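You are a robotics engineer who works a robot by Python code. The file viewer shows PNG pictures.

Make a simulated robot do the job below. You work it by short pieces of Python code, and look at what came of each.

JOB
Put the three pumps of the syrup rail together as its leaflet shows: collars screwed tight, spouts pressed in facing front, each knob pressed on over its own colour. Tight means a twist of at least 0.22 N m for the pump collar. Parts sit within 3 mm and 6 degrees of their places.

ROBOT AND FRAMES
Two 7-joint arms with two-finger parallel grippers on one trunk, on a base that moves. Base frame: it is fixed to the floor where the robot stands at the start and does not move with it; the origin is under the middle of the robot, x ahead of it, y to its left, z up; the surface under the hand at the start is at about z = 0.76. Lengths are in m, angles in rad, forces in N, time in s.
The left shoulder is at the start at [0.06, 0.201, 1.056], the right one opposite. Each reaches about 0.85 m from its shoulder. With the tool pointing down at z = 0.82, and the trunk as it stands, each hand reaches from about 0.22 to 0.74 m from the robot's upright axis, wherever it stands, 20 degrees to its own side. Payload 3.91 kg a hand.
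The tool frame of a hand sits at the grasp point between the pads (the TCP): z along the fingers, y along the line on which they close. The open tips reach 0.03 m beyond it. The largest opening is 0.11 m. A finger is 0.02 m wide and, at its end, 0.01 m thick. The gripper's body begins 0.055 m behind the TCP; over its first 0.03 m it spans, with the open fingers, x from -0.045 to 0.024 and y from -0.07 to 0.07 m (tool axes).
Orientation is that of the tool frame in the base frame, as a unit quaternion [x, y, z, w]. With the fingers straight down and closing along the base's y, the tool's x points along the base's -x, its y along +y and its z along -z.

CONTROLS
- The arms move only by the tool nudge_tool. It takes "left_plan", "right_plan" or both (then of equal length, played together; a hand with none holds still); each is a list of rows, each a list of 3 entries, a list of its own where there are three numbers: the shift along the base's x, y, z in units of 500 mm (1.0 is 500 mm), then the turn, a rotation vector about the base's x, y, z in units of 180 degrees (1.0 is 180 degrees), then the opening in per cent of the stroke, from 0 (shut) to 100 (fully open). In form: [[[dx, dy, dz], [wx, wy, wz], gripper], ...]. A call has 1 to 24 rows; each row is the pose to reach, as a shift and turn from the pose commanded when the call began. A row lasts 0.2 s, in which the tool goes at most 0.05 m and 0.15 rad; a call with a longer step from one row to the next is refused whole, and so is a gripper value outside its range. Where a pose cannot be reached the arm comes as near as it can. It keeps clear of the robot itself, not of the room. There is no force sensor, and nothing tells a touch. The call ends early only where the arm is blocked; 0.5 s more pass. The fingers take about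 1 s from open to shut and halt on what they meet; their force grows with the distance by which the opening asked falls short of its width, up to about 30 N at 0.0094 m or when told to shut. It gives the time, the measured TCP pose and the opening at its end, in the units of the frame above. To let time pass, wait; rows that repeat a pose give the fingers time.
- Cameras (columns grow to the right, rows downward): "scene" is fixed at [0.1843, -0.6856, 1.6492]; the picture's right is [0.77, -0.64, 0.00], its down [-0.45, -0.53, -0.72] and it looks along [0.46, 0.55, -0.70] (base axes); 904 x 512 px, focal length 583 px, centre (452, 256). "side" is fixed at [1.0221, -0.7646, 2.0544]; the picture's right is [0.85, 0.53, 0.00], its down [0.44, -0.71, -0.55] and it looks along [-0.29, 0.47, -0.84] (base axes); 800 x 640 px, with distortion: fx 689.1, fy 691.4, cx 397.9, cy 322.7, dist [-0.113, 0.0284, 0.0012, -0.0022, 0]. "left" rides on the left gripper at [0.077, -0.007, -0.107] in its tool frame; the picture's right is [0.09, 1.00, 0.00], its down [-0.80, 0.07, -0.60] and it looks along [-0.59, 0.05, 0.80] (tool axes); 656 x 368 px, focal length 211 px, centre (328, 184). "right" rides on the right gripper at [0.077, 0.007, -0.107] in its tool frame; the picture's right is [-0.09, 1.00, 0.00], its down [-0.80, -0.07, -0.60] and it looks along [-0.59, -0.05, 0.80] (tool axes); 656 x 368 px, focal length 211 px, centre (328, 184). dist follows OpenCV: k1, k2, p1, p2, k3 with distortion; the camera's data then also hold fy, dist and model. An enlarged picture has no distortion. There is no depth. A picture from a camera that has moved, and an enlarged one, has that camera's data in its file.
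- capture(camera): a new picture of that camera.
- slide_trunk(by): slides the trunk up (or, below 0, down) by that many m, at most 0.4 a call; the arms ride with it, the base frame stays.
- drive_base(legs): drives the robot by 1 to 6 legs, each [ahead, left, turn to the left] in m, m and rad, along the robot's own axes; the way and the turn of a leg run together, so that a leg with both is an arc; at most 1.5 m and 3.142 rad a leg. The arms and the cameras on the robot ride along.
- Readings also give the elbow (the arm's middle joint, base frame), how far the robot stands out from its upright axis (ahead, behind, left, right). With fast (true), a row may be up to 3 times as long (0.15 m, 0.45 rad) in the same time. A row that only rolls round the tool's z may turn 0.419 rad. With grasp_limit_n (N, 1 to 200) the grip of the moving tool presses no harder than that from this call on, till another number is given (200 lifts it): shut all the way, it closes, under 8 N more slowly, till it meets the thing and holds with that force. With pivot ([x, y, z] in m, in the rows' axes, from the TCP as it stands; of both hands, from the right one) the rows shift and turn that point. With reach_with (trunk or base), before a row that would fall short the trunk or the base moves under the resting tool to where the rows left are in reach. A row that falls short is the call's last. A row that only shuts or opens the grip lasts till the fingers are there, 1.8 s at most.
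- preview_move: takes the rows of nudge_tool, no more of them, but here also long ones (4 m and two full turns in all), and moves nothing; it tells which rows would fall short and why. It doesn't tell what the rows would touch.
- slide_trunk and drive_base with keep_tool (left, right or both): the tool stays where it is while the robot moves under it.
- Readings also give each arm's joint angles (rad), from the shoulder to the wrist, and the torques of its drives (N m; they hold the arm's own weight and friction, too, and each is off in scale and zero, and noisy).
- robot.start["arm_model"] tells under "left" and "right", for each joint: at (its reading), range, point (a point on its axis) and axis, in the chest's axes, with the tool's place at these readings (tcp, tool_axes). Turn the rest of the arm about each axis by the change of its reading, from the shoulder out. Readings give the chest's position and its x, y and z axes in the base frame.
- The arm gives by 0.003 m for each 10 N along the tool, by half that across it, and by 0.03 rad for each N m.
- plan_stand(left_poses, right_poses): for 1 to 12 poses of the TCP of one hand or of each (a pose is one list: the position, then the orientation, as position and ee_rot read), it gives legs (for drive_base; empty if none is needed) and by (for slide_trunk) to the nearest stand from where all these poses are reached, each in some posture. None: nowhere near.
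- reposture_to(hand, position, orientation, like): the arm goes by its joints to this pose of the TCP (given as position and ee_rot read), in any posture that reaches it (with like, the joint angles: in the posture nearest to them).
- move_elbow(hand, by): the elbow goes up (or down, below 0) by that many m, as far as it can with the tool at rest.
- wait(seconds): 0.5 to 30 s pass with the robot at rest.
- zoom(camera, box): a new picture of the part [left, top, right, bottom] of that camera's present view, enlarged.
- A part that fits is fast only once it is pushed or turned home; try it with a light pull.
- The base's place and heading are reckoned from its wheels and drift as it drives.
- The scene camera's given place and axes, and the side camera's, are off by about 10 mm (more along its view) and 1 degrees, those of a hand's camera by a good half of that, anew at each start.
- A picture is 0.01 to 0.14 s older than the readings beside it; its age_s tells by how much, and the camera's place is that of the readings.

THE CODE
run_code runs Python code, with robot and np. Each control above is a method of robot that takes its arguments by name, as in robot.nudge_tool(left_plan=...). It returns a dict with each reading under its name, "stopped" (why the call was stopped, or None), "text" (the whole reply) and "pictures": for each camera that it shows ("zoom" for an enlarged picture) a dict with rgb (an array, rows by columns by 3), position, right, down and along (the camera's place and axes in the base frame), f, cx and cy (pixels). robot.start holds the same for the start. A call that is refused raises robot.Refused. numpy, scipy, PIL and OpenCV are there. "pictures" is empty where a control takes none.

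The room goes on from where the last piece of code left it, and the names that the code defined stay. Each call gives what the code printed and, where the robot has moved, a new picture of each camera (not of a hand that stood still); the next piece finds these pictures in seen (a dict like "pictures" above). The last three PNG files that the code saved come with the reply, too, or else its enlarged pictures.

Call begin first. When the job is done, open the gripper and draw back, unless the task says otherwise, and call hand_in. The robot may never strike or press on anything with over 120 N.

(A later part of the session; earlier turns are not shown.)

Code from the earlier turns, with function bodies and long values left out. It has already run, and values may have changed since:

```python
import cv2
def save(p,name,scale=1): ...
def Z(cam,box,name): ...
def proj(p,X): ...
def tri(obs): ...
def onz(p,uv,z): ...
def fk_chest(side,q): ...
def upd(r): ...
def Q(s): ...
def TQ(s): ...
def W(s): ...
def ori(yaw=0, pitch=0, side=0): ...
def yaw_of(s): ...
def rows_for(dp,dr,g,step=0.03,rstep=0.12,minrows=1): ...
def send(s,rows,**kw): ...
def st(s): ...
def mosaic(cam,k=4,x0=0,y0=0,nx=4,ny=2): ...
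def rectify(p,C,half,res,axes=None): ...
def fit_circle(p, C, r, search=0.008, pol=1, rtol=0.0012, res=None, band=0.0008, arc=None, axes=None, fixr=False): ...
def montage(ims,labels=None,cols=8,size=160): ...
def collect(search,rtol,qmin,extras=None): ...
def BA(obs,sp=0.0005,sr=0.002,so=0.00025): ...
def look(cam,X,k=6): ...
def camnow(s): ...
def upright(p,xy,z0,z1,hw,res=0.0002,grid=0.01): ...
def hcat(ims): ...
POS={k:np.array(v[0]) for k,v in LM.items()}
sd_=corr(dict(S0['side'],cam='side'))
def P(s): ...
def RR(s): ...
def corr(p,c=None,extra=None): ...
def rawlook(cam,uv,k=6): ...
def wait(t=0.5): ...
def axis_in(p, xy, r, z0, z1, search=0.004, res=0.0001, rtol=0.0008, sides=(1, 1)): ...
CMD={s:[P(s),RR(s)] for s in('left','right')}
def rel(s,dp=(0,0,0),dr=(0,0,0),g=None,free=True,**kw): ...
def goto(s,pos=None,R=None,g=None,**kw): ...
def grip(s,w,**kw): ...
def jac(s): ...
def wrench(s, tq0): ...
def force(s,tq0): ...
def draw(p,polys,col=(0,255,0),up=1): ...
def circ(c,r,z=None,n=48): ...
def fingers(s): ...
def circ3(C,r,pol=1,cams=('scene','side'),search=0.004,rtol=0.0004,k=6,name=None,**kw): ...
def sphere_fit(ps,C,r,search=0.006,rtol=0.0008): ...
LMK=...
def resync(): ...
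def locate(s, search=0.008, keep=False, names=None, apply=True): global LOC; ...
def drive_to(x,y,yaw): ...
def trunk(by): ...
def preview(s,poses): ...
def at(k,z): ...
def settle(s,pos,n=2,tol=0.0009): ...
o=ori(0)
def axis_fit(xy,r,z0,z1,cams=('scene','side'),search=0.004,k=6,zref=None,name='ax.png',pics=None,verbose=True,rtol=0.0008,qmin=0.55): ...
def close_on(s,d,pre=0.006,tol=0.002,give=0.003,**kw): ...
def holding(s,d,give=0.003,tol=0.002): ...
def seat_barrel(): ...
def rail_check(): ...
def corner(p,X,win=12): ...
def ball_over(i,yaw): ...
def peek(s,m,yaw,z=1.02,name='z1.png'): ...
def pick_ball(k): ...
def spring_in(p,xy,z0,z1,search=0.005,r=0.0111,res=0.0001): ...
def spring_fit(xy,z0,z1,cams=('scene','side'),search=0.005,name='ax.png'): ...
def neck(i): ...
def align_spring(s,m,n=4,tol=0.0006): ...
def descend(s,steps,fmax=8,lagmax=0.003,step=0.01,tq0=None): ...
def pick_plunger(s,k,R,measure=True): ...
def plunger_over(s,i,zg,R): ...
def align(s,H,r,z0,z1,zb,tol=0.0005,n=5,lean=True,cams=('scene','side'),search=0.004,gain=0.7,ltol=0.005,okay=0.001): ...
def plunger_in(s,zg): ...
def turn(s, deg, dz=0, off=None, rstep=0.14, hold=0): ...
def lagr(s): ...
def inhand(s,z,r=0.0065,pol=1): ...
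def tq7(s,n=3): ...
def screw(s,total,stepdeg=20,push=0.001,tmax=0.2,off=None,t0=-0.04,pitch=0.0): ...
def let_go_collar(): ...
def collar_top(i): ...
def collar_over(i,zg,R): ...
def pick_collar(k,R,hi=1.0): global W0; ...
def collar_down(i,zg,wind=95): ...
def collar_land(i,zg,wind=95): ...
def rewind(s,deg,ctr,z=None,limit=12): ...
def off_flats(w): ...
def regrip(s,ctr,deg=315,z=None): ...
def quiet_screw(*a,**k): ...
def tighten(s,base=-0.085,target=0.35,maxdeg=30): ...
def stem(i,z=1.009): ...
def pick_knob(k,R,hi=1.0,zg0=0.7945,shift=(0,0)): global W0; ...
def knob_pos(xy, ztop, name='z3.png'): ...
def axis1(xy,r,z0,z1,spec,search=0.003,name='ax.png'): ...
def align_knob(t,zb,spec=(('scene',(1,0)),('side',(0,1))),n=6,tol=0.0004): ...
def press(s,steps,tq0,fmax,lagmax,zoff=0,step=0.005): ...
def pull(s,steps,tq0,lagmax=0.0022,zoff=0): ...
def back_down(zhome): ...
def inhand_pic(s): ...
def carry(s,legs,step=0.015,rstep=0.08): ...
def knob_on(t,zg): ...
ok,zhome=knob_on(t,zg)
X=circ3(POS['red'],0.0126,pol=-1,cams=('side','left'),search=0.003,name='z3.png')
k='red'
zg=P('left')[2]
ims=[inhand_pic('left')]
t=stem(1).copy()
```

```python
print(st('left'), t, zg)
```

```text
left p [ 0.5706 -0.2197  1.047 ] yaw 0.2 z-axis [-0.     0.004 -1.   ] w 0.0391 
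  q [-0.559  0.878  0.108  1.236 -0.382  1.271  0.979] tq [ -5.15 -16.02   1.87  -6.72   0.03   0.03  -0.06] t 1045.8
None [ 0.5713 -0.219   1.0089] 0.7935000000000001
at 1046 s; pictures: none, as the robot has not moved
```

```python
ok,zhome=knob_on(t,zg); print(ok,zhome); print(st('left'))
```

```text
axis1 off [ 1.2 -0.5] du 1.25 q0.92 du 0.60 q1.00
 axis1 off [0.26 0.18] du 0.09 q0.95 du 0.31 q0.95
  z 1.0450 cmd 1.0446 lag [0.1 1.8 0.4] dF [-0.1 -0.3 -0.3] w 0.0391
  part bottom 1.0095 lag [-1.   0.6  0.4] F [ 0.9 -1.1 -0.9] w 0.0391
  part bottom 1.0075 lag [0.6 0.7 0.4] F [ 0.4 -0.1 -0.3] w 0.0391
  part bottom 1.0040 lag [ 0.7  0.1 -0.1] F [-0.5  0.7  0.7] w 0.0391
  part bottom 1.0009 lag [-0.2 -0.4 -0.2] F [-0.5  1.1  1.1] w 0.0391
  part bottom 0.9968 lag [-0.2 -0.3 -1.3] F [-0.  -0.1  0. ] w 0.0391
  part bottom 0.9959 lag [0.6 0.3 0.8] F [-0.3  1.4 -0.6] w 0.0391
  part bottom 0.9956 lag [-0.2  0.3  3.5] F [-1.1  0.2 -5.9] w 0.0391
  part bottom 0.9956 lag [-0.4  0.1  5.5] F [ -1.8   0.5 -11.2] w 0.0391
  part bottom 0.9956 lag [-0.   0.1  7.5] F [  1.5  -2.1 -14.6] w 0.0391
  part bottom 0.9955 lag [-0.2  0.2  9.4] F [ -0.9   0.1 -20.1] w 0.0392
  part bottom 0.9953 lag [-0.2  0.2 11.2] F [ -1.3   0.2 -21.5] w 0.0391
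  part bottom 0.9968 lag [-0.5 -0.2 -1.5] F [ 0.5 -1.4  0.8] w 0.0386
  part bottom 1.0093 lag [-0.1  0.   1. ] F [ 1.  -0.8 -0.1] w 0.0386
  part bottom 1.0185 lag [0.2 0.4 0.2] F [-0.9  0.5  1.4] w 0.0386
  part bottom 1.0281 lag [-0.6  0.8 -0.2] F [ 1.1 -0.1  0.2] w 0.0386
  part bottom 1.0329 lag [-0.7 -0.8  0.6] F [ 1.7 -2.4 -0.5] w 0.0386
  part bottom 1.0334 lag [ 0.3 -1.  -0.1] F [-0.3  1.   0.9] w 0.0386
  part bottom 1.0338 lag [-0.6  1.1 -0.9] F [ 2.1 -2.9  0. ] w 0.0386
  part bottom 1.0338 lag [-0.7  1.6 -2.1] F [-0.   1.2  2.8] w 0.0386
True 1.029
left p [ 0.5696 -0.2171  1.0673] yaw 0.1 z-axis [ 0.002  0.002 -1.   ] w 0.0386 
  q [-0.572  0.853  0.106  1.208 -0.368  1.321  0.967] tq [ -4.69 -17.44   2.02  -6.81  -0.02   0.14  -0.07] t 1058.5
None
at 1059 s; pictures: scene, left, side, ax.png, z1.png
```

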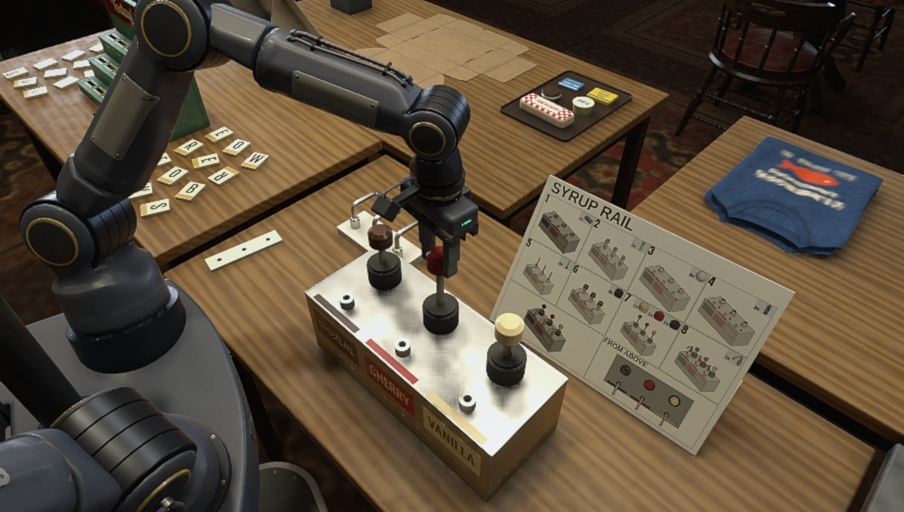

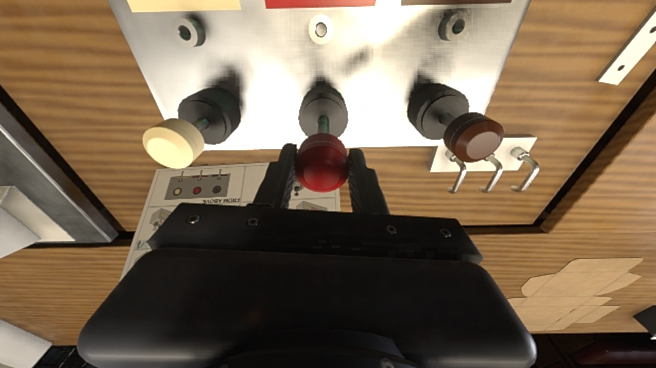

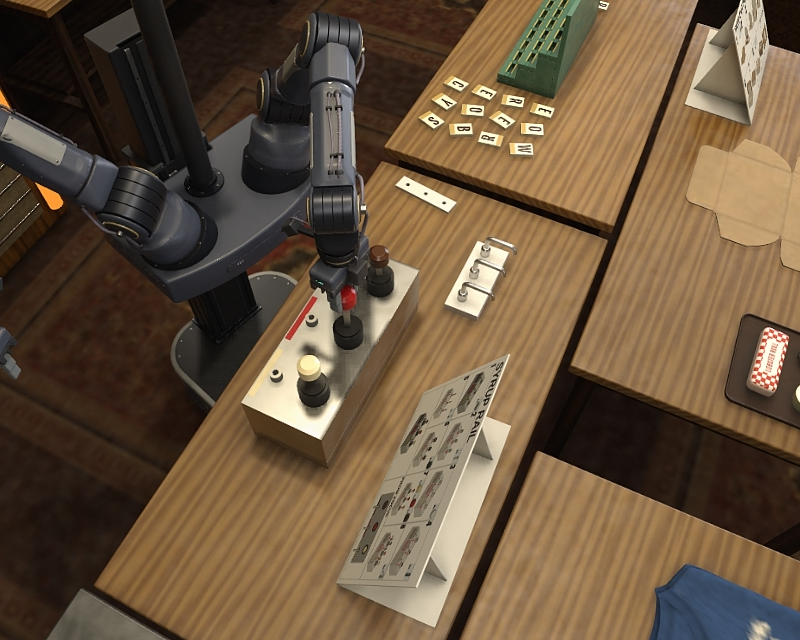

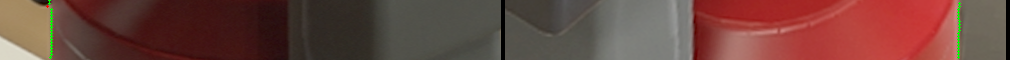

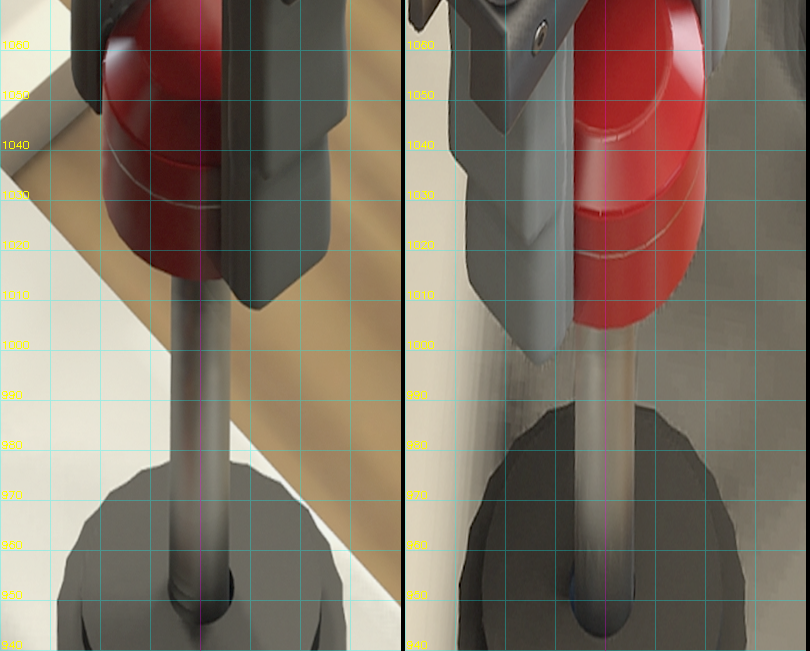

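```python
back_down(zhome)
rel('left',[0,0,0.02]); rel('left',[-0.02,0.15,0],step=0.03)
knob_pos(t,1.0235); print(st('left'))
```

```text
z 1.0313 cmd 1.0310 lag [ 1.1 -1.3  0.3] dF [ 0.6  0.6 -2.1] w 0.0386
  z 1.0290 cmd 1.0290 lag [-0.2 -0.2  0. ] dF [-0.1 -0.1 -0.8] w 0.0386
  z 1.0286 cmd 1.0280 lag [-0.1  0.1  0.6] dF [-1.8  2.8 -2.2] w 0.0386
    scene q 0.57    side q 0.47  knob top [ 0.5708 -0.2185  1.023 ] [0.0001, 0.0001] dz -0.0005
left p [ 0.55   -0.0681  1.1224] yaw 0.1 z-axis [ 0.004  0.002 -1.   ] w 0.0598 
  q [-0.4    0.44   0.105  1.553 -0.361  1.337  0.799] tq [ -4.4  -10.07   1.91  -6.86  -0.08   0.13   0.02] t 1066.0
None
at 1066 s; pictures: scene, left, side, z3.png
```

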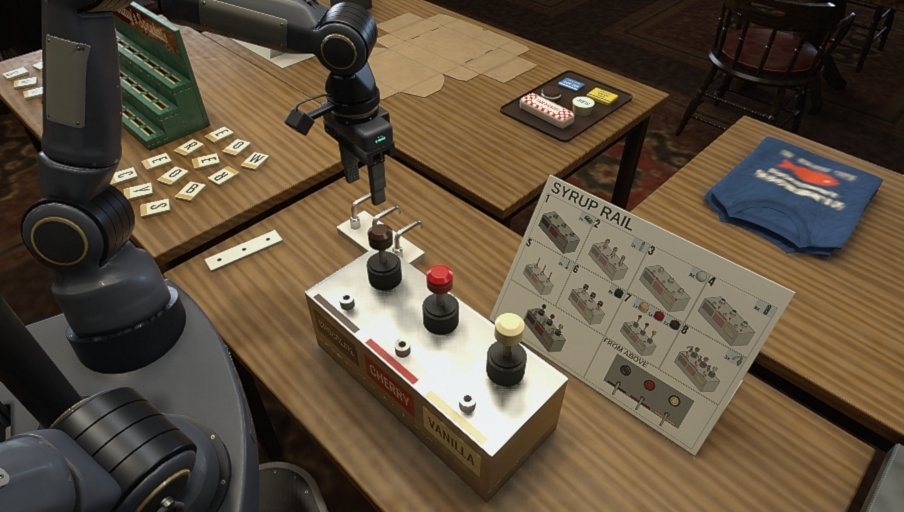

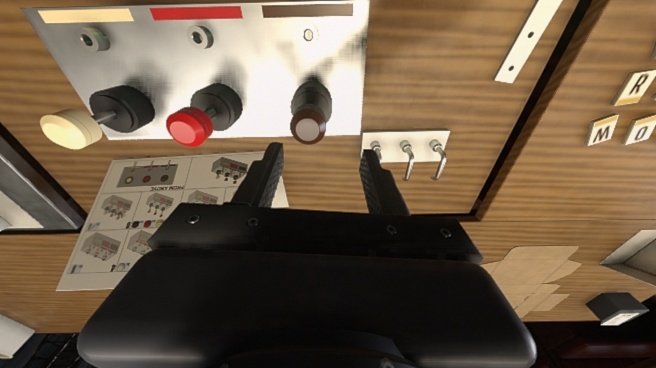

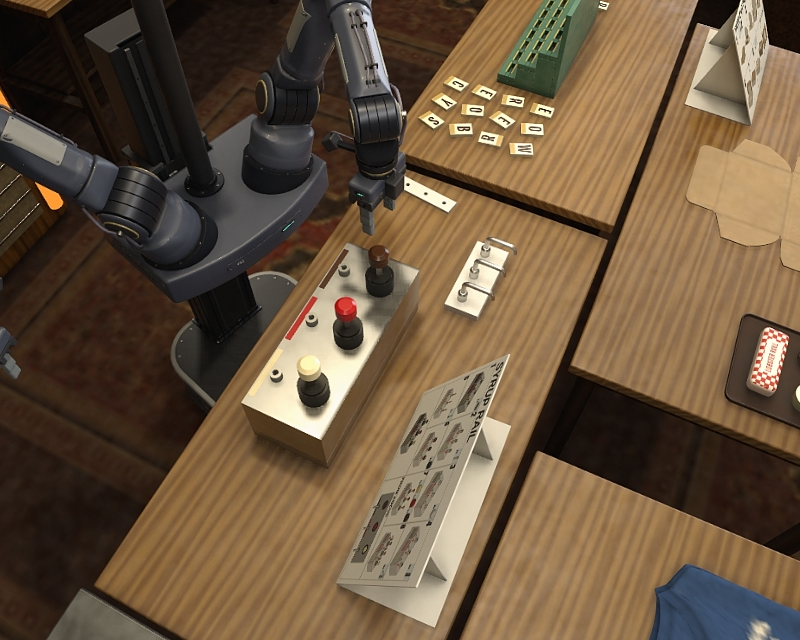

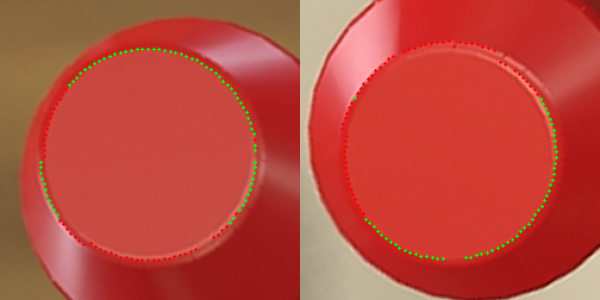

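```python
pa=look('scene',[0.69,0.13,0.82],6); pb=look('side',[0.69,0.13,0.82],6)
save(pa['rgb'],'z1.png'); save(pb['rgb'],'z2.png')
Z('scene',[595,330,745,440],'z3.png')
```

```text
at 1066 s; pictures: z1.png, z2.png, z3.png
```

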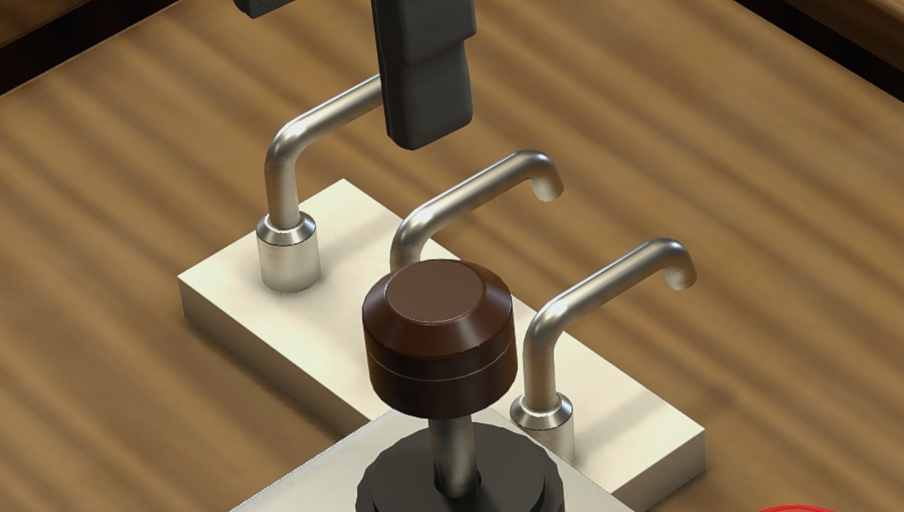

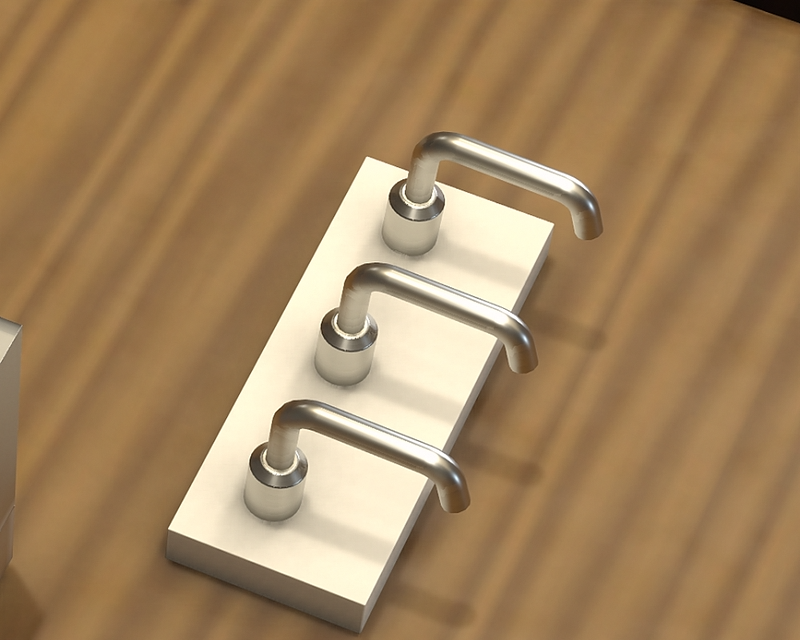

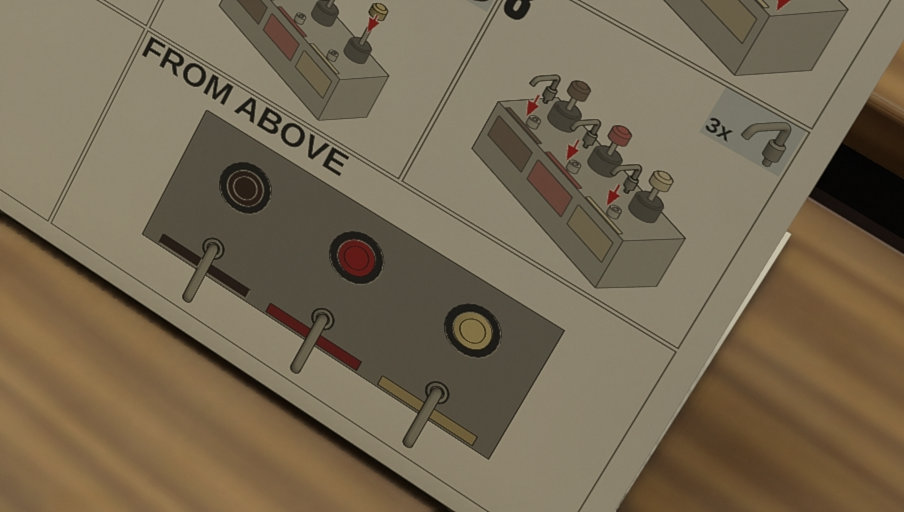

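```python
goto('left',[0.62,0.13,1.10],ori(6),step=0.03)
print(st('left'))
ims=[]
for c_ in('scene','side'):
    p=look(c_,[0.70,0.13,0.843],5)
    im,ok,g,e1,e2=rectify(p,[0.70,0.13,0.843],0.11,0.0004); ims.append(im)
save(hcat(ims),'z1.png')
ims=[]
for k_ in('spoutA','spoutB','spoutC'):
    xy=POS[k_]
    p=look('side',[xy[0]+0.03,xy[1],0.82],8)
    # the upright plane through the hub along heading 6 deg
    a=np.radians(6); e=np.array([np.cos(a),np.sin(a),0])
    im,ok,g,e1,e2=rectify(p,np.array([xy[0],xy[1],0.82])+0.03*e,0.05,0.0002,axes=(e,np.array([0,0,-1.])))
    im=im.copy()
    for i in range(0,501,50): cv2.line(im,(i,0),(i,500),(0,255,255),1); cv2.line(im,(0,i),(500,i),(0,255,255),1)
    ims.append(im)
save(hcat(ims),'z2.png')
```

```text
left p [0.6213 0.1292 1.1003] yaw 5.9 z-axis [-0.0041  0.0018 -1.    ] w 0.0598 
  q [-0.028  0.356 -0.052  1.504 -0.346  1.295  0.361] tq [ -3.4  -10.88   1.55  -6.11  -0.03  -0.05  -0.07] t 1068.8
None
at 1069 s; pictures: scene, left, side, z1.png, z2.png
```

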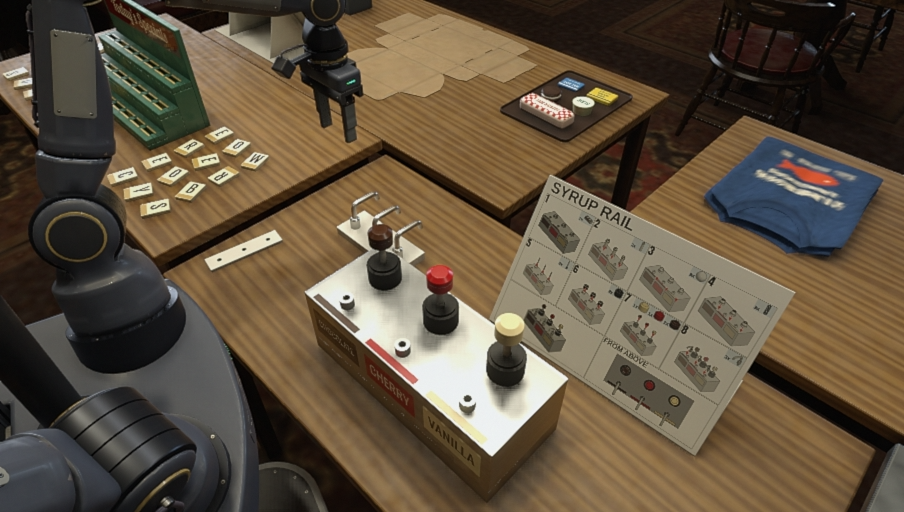

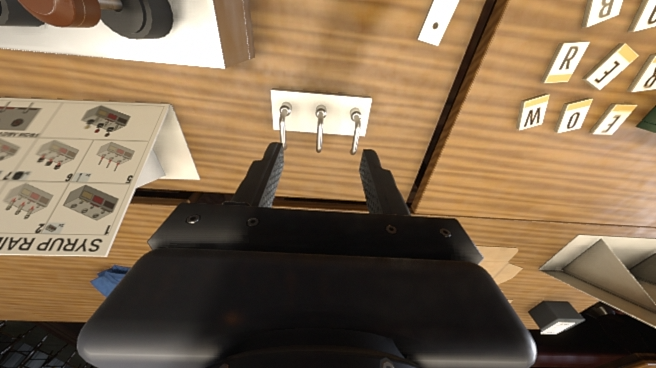

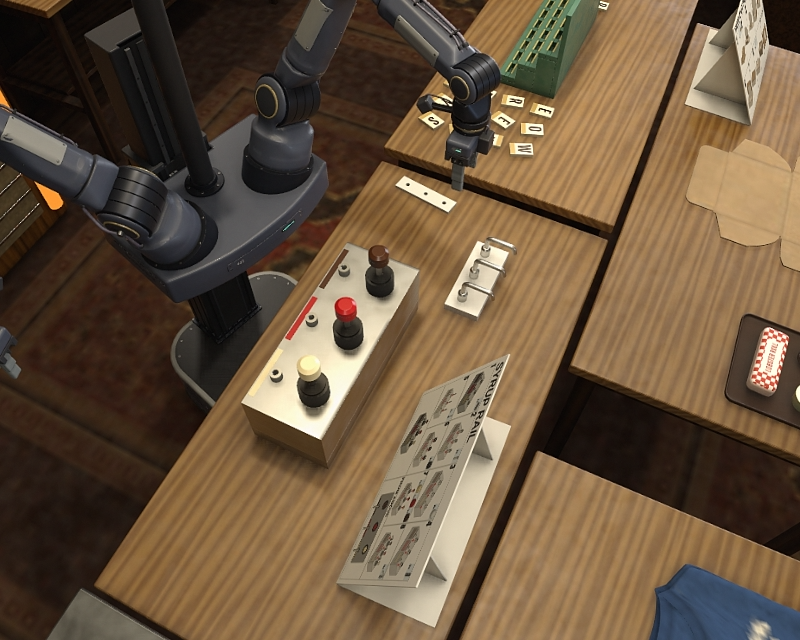

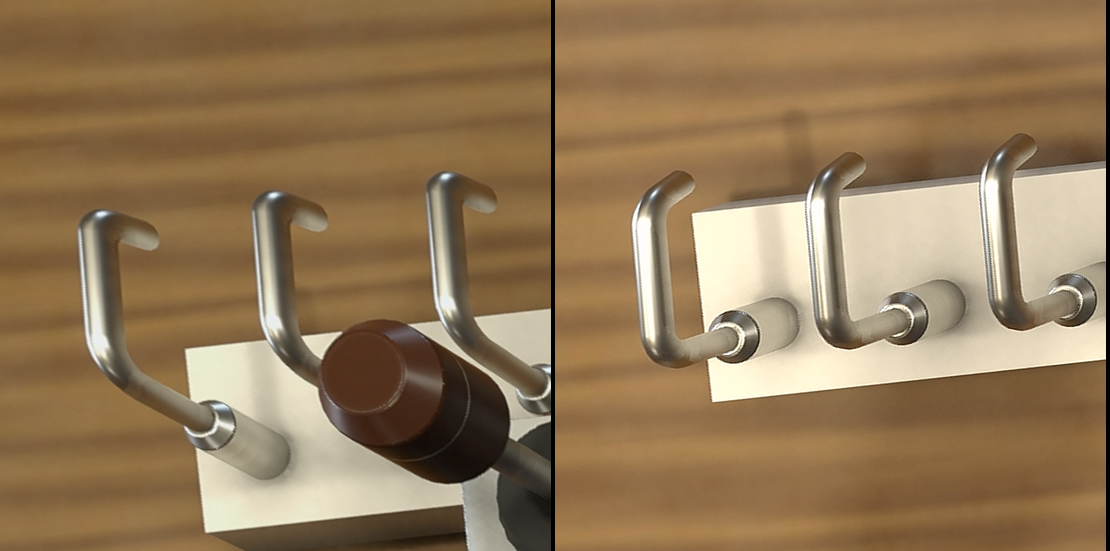

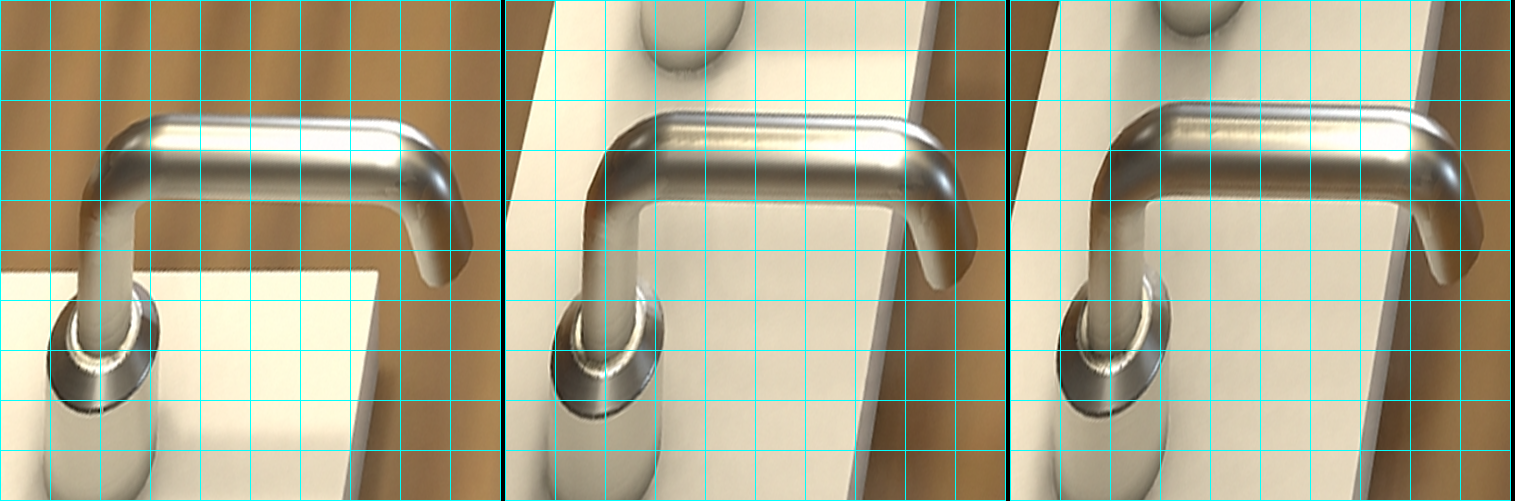

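```python
from scipy.ndimage import gaussian_filter1d, gaussian_filter
def tube_fit(p,xy,z,hd,s0=0.017,s1=0.051,r=0.0055,res=0.0001,search=0.004,amax=8):
    a=np.radians(hd); e=np.array([np.cos(a),np.sin(a),0]); n=np.array([-e[1],e[0],0]); C=np.array([xy[0],xy[1],z])
    ss=np.arange(-0.015,0.085,res*2); vs=np.arange(-0.02,0.02+1e-9,res)
    S_,V_=np.meshgrid(ss,vs); X=C+S_[...,None]*e+V_[...,None]*n
    uv=proj(p,X.reshape(-1,3)).reshape(len(vs),len(ss),2)-0.5
    im=cv2.remap(np.ascontiguousarray(p['rgb']),uv[...,0].astype(np.float32),uv[...,1].astype(np.float32),cv2.INTER_CUBIC)
    d=p['position']-(C+0.034*e); k=(d@n)/d[2]; hw=r*np.hypot(1,k)
    f=gaussian_filter(im.astype(float),(1.5,2,0)); G=np.linalg.norm(np.gradient(f,axis=0),axis=2); G=np.sqrt(G)
    js=np.where((ss>=s0)&(ss<=s1))[0]; sm=(s0+s1)/2; best=(-1,)
    from scipy.ndimage import map_coordinates
    v0s=np.arange(-search,search+1e-9,res)
    for sl in np.radians(np.arange(-amax,amax+0.01,0.1)):
        vv=v0s[:,None]+np.tan(sl)*(ss[js]-sm)[None,:]
        sc_=0
        for sg in(-1,1): sc_=sc_+map_coordinates(G,[(vv+sg*hw-vs[0])/res,np.broadcast_to(js,vv.shape)],order=1).mean(1)
        i=np.argmax(sc_)
        if sc_[i]>best[0]: best=(sc_[i],v0s[i],sl)
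    _,v0,sl=best; vis=im.copy()
    for sg in(-1,1):
        for j in js[::6]: cv2.circle(vis,(int(j),int(round((v0+np.tan(sl)*(ss[j]-sm)+sg*hw-vs[0])/res))),1,(0,255,0),-1)
    vis=cv2.resize(vis[::-1],None,fx=1,fy=0.5,interpolation=cv2.INTER_AREA)
    return dict(v=v0,ang=hd+np.degrees(sl),k=k,q=best[0],vis=vis)
rows=[]
for k_ in('spoutA','spoutB','spoutC'):
    xy=POS[k_]; ims=[]
    for c_ in('left','scene','side'):
        p=look(c_,[xy[0]+0.034,xy[1],0.839],6 if c_=='left' else 8)
        f=tube_fit(p,xy,0.839,6); ims.append(f['vis']); print(k_,c_,'v %.2f ang %.1f k %.2f q %.1f'%(f['v']*1e3,f['ang'],f['k'],f['q']))
    rows.append(hcat(ims))
save(np.vstack(rows),'z1.png')
```

```text
spoutA left v -0.80 ang 6.0 k -0.19 q 7.4
spoutA scene v -0.60 ang 4.5 k -1.06 q 6.8
spoutA side v -0.50 ang 4.5 k -0.82 q 6.9
spoutB left v -0.70 ang 6.0 k -0.00 q 6.8
spoutB scene v -0.70 ang 4.8 k -0.97 q 6.6
spoutB side v -0.40 ang 4.9 k -0.76 q 9.8
spoutC left v 0.60 ang 6.4 k 0.19 q 6.7
spoutC scene v 0.40 ang 5.0 k -0.88 q 6.7
spoutC side v 0.70 ang 5.1 k -0.71 q 10.1
at 1069 s; pictures: z1.png
```

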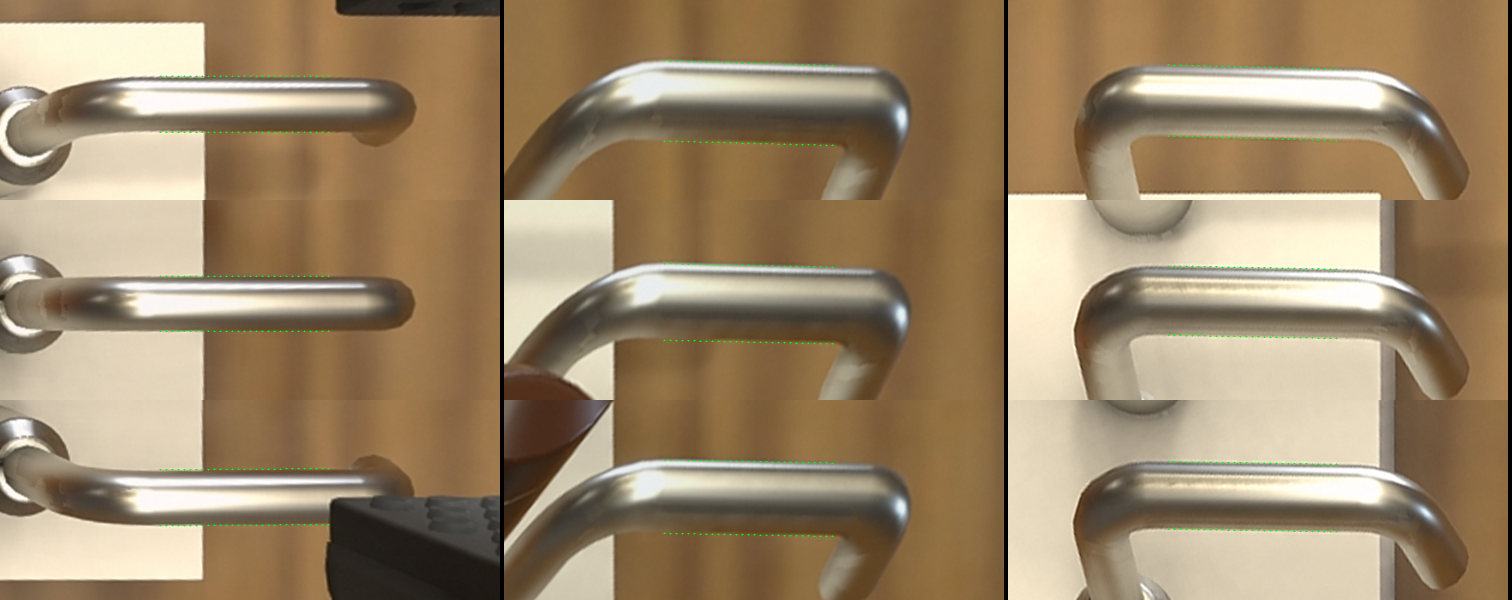

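```python
for j in robot.start['arm_model']['left']['joints'] if 'joints' in robot.start['arm_model']['left'] else []: print(j['range'])
print(robot.start['arm_model']['left'].keys())
POS['spoutA']=np.array([0.6627,0.2002]);POS['spoutB']=np.array([0.6702,0.1307]);POS['spoutC']=np.array([0.6777,0.0611])
for sgn in(1,-1):
    y=6+180*sgn
    print(sgn); preview('left',[([0.64,0.13,1.05],ori(6+90*sgn)),([0.66,0.13,1.0],ori(6+170*sgn))])
```

```text
dict_keys(['at', 'range', 'point', 'axis', 'slides', 'tcp', 'tool_axes'])
1
every row is in reach
-1
every row is in reach
at 1069 s; pictures: scene, side
```

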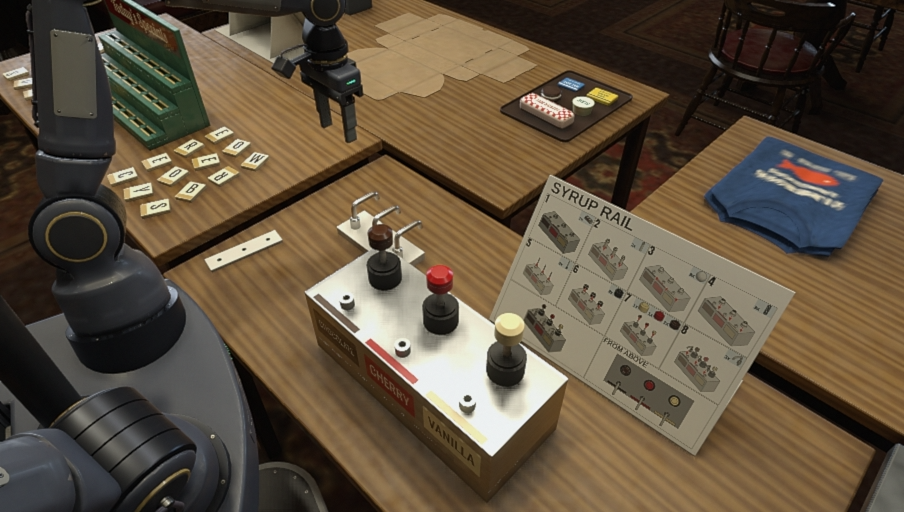

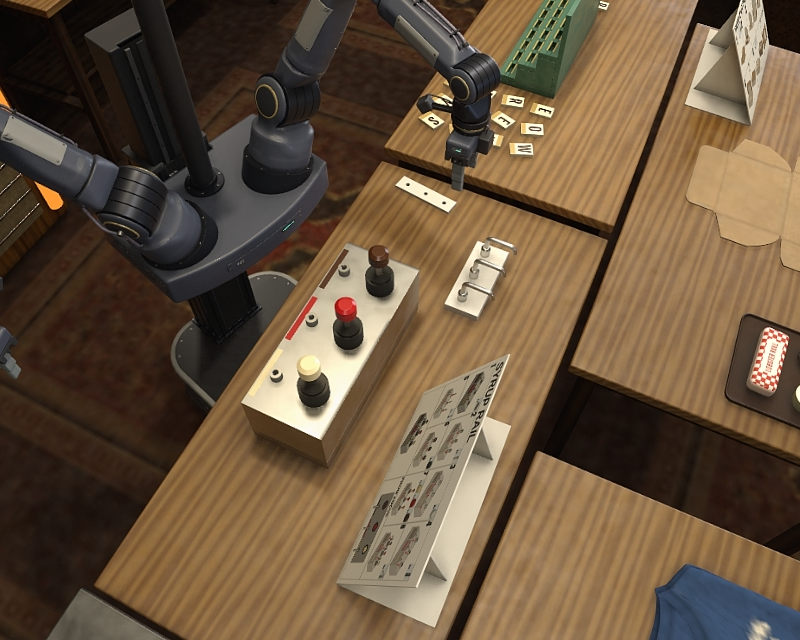

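```python
print(robot.start['arm_model']['left']['range'])
print(Q('left'), TQ('left'))
```

```text
[[-2.25147, 2.25147], [-1.46608, 2.05949], [-2.56563, 2.56563], [0.03491, 2.6529], [-2.86234, 2.86234], [-2.00713, 2.00713], [-3.00197, 3.00197]]
[-0.028  0.356 -0.052  1.504 -0.346  1.295  0.361] [ -3.4  -10.88   1.55  -6.11  -0.03  -0.05  -0.07]
at 1069 s; pictures: none, as the robot has not moved
```

```python
goto('left',[0.66,0.10,1.08],ori(6.1),g=0.038/0.11*100,step=0.03)
turn('left',180.0); print(st('left'))
oP=ori(186.1)
key='spoutC'
goto('left',np.r_[POS[key],0.96],oP,step=0.03)
goto('left',np.r_[POS[key],0.885],oP,step=0.02); settle('left',np.r_[POS[key],0.885]); print(st('left'))
def spout_model(xy,zb,hd):
    a=np.radians(hd); e=np.array([np.cos(a),np.sin(a),0]); C=np.array([xy[0],xy[1],zb]); u=np.array([0,0,1.])
    return [circ(xy,0.011,zb),circ(xy,0.011,zb+0.024),np.array([C+0.028*u,C+0.048*u,C+0.058*u+0.012*e,C+0.058*u+0.058*e,C+0.04*u+0.07*e])]
p=look('left',np.r_[POS[key],0.82],2.5)
save(draw(p,spout_model(POS[key],0.781,6.1)+fingers('left')),'z1.png')
```

```text
left p [0.66   0.0991 1.0803] yaw -174.0 z-axis [-0.0021  0.0019 -1.    ] w 0.0381 
  q [-0.686  0.787 -1.192  1.381  0.401  1.295  3.011] tq [ -5.28 -11.01  -3.07  -6.66   0.06   0.04  -0.05] t 1075.6
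None
left p [0.6793 0.0607 0.8846] yaw -174.3 z-axis [-0.0041  0.0018 -1.    ] w 0.0381 
  q [-0.531  1.166 -1.045  1.456  0.73   0.942  2.89 ] tq [ -5.86 -15.26  -3.82  -4.7    0.04   0.    -0.02] t 1078.9
None
at 1079 s; pictures: scene, left, side, z1.png
```

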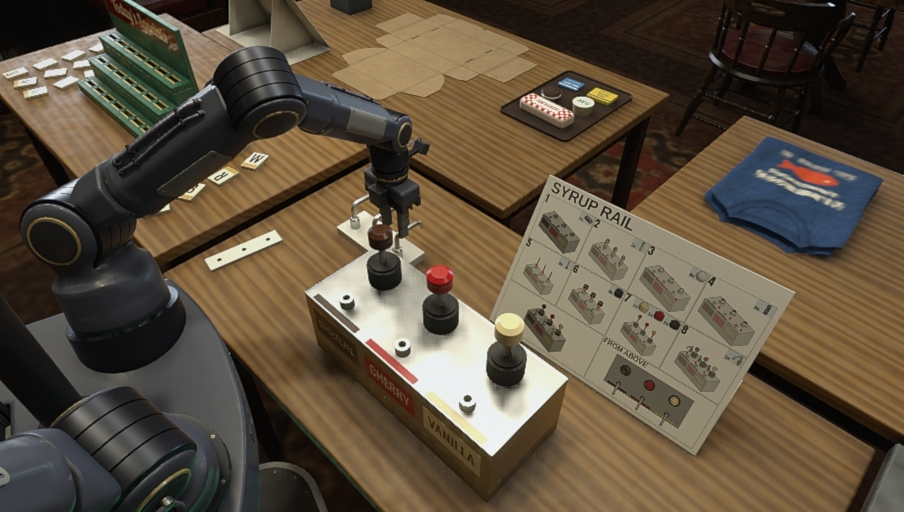

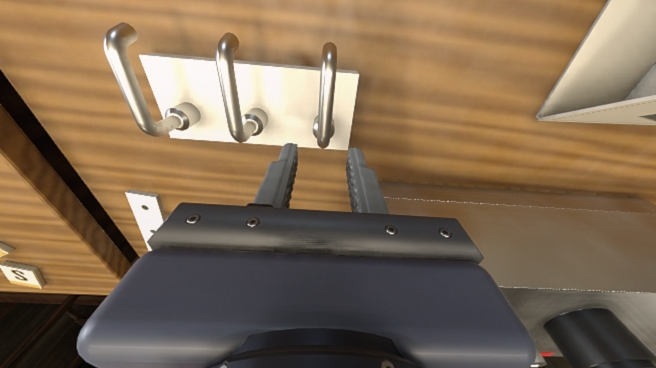

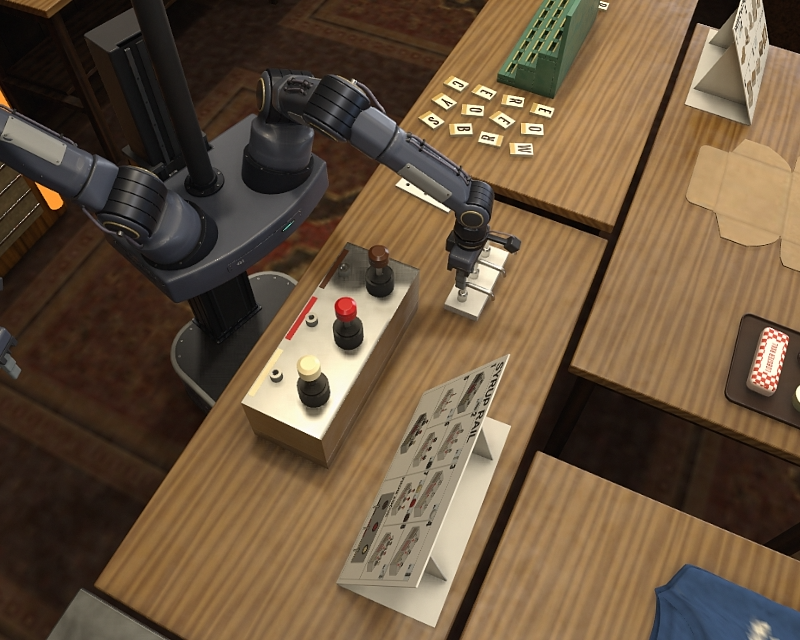

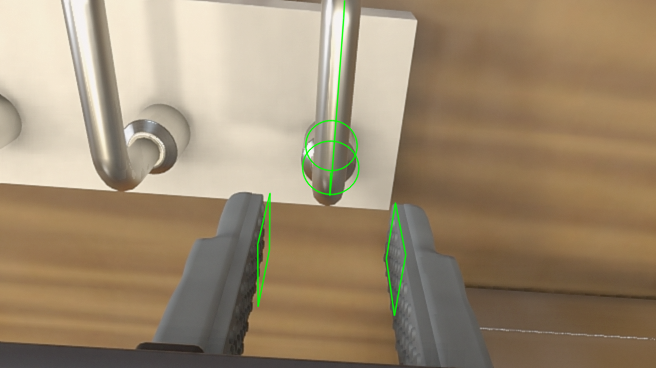

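```python
goto('left',np.r_[POS[key],0.96],oP,step=0.03)
goto('left',[0.66,0.10,1.08],oP,step=0.03)
turn('left',-180.0); print(st('left'))
turn('left',-180.0); print(st('left'))
```

```text
left p [0.6602 0.1    1.0808] yaw 6.0 z-axis [-0.004  -0.0002 -1.    ] w 0.0381 
  q [-0.412  0.569 -0.618  1.375 -0.028  1.246  0.171] tq [ -4.82 -10.9   -0.12  -6.94   0.12   0.12   0.  ] t 1086.5
None
left p [0.6597 0.1003 1.0801] yaw -173.9 z-axis [-0.002  -0.0001 -1.    ] w 0.0381 
  q [ 0.007  0.503  0.035  1.381 -0.382  1.288 -2.717] tq [ -5.45 -13.79   1.77  -6.64  -0.06   0.1    0.01] t 1091.6
None
at 1092 s; pictures: scene, left, side
```

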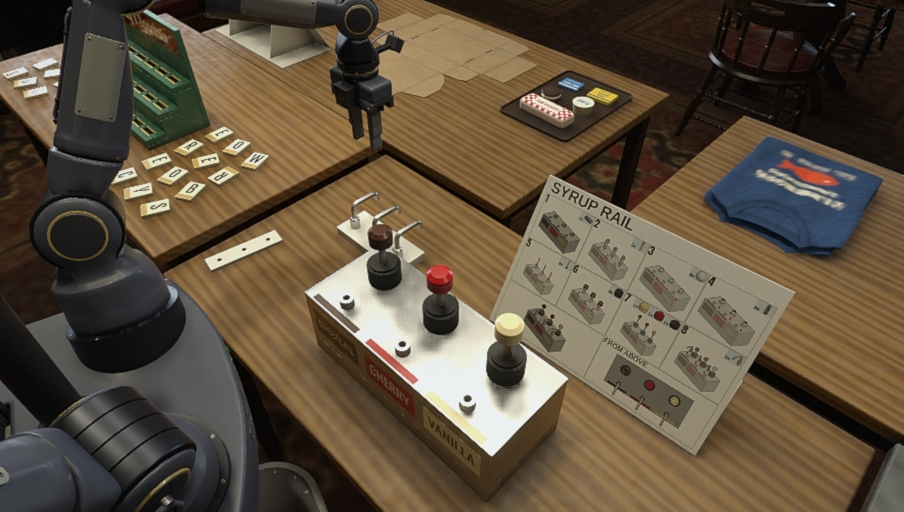

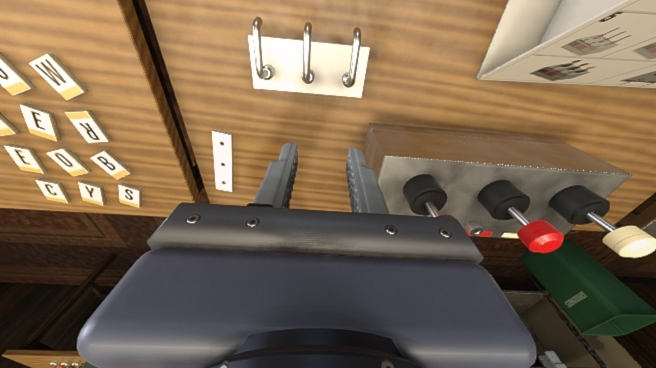

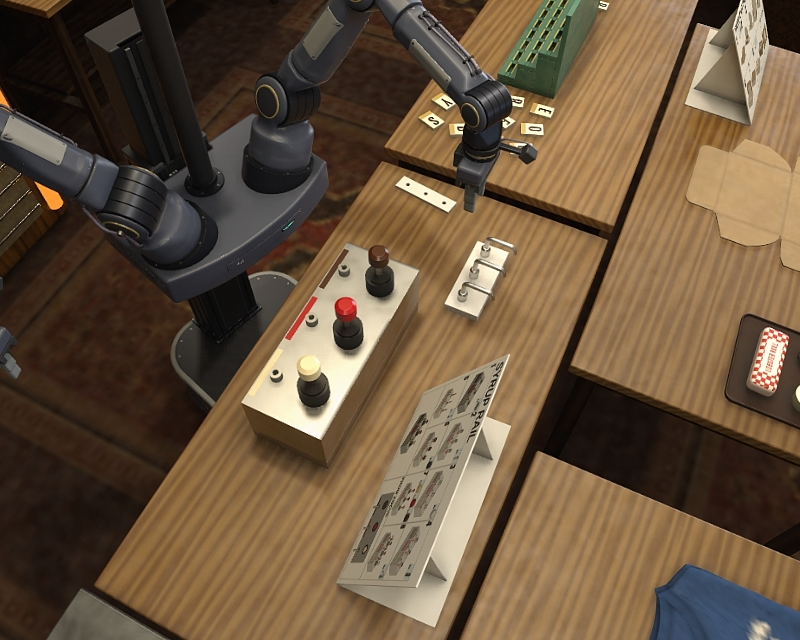

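```python
cor=onz(sd_,(419,269),0.915); print('rail corner',cor, onz(sd_,(323,441),0.915))
Rp=oP; print('corner in tool axes',Rp.inv().apply(cor-np.r_[POS[key],0.815]))
goto('left',np.r_[POS[key],0.96],oP,step=0.03)
goto('left',np.r_[POS[key],0.885],oP,step=0.02); settle('left',np.r_[POS[key],0.885]); print(st('left'))
p=look('left',np.r_[POS[key],0.82],2.5)
save(draw(p,spout_model(POS[key],0.781,6.1)+fingers('left')),'z1.png')
```

```text
rail corner [ 0.6036 -0.0088  0.915 ] [ 0.6535 -0.4243  0.915 ]
corner in tool axes [-0.0811  0.0616 -0.1   ]
left p [0.6771 0.0613 0.885 ] yaw -173.6 z-axis [ 0.002   0.0001 -1.    ] w 0.0381 
  q [ 0.035  0.866 -0.026  1.464 -0.449  0.845 -2.599] tq [ -6.03 -16.06   1.9   -5.22   0.02   0.06  -0.01] t 1094.8
None
at 1095 s; pictures: scene, left, side, z1.png
```

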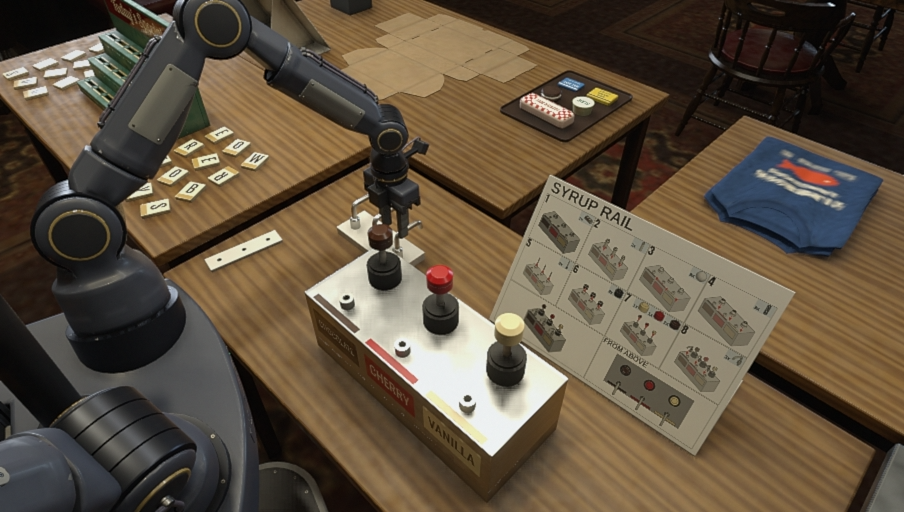

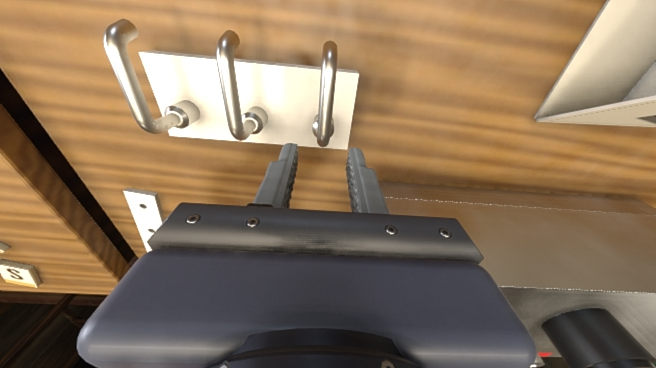

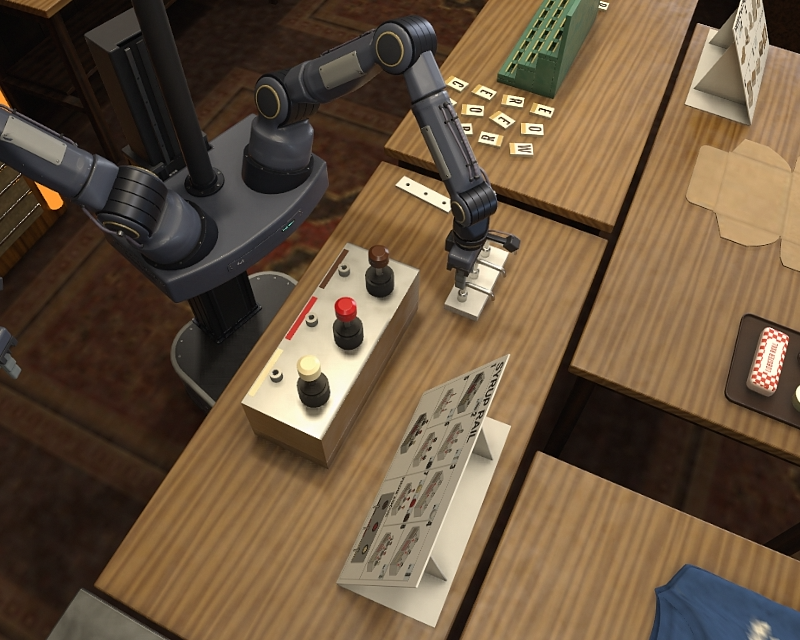

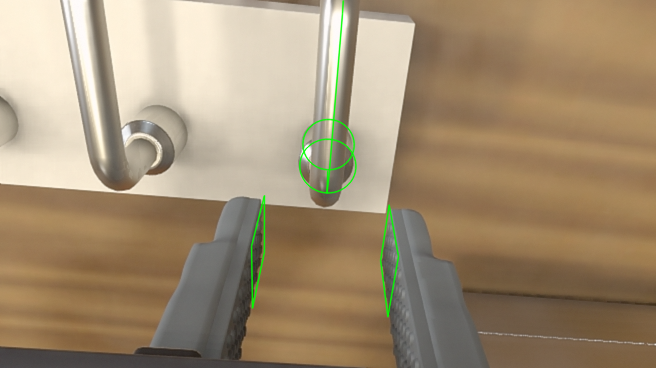

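```python
oP=ori(186.1,1.4); ZS=0.815
def spout_down(key):
    c=np.r_[POS[key]+[0.0005,0],ZS]
    goto('left',c+[0.0005,0,0.03],oP,step=0.012); settle('left',c+[0.0005,0,0.03])
    goto('left',c+[0,0,0.004],oP,step=0.008); settle('left',c+[0,0,0.004]); 
    goto('left',CMD['left'][0]+[0,0,ZS-P('left')[2]],oP,step=0.004); print(st('left'))
    ims=[draw(look(c_,np.r_[POS[key],0.80],k_),spout_model(POS[key],0.781,6.1)) for c_,k_ in(('left',4),('side',10))]
    save(hcat([cv2.resize(i,(int(i.shape[1]*400/i.shape[0]),400)) for i in ims]),'z1.png')
spout_down(key)
```

```text
left p [0.6779 0.0608 0.8141] yaw -173.7 z-axis [-0.018  -0.001  -0.9998] w 0.0381 
  q [ 0.072  1.018 -0.051  1.419 -0.454  0.742 -2.604] tq [ -5.95 -16.71   1.52  -4.48  -0.03  -0.06  -0.03] t 1098.0
None
at 1098 s; pictures: scene, left, side, z1.png
```

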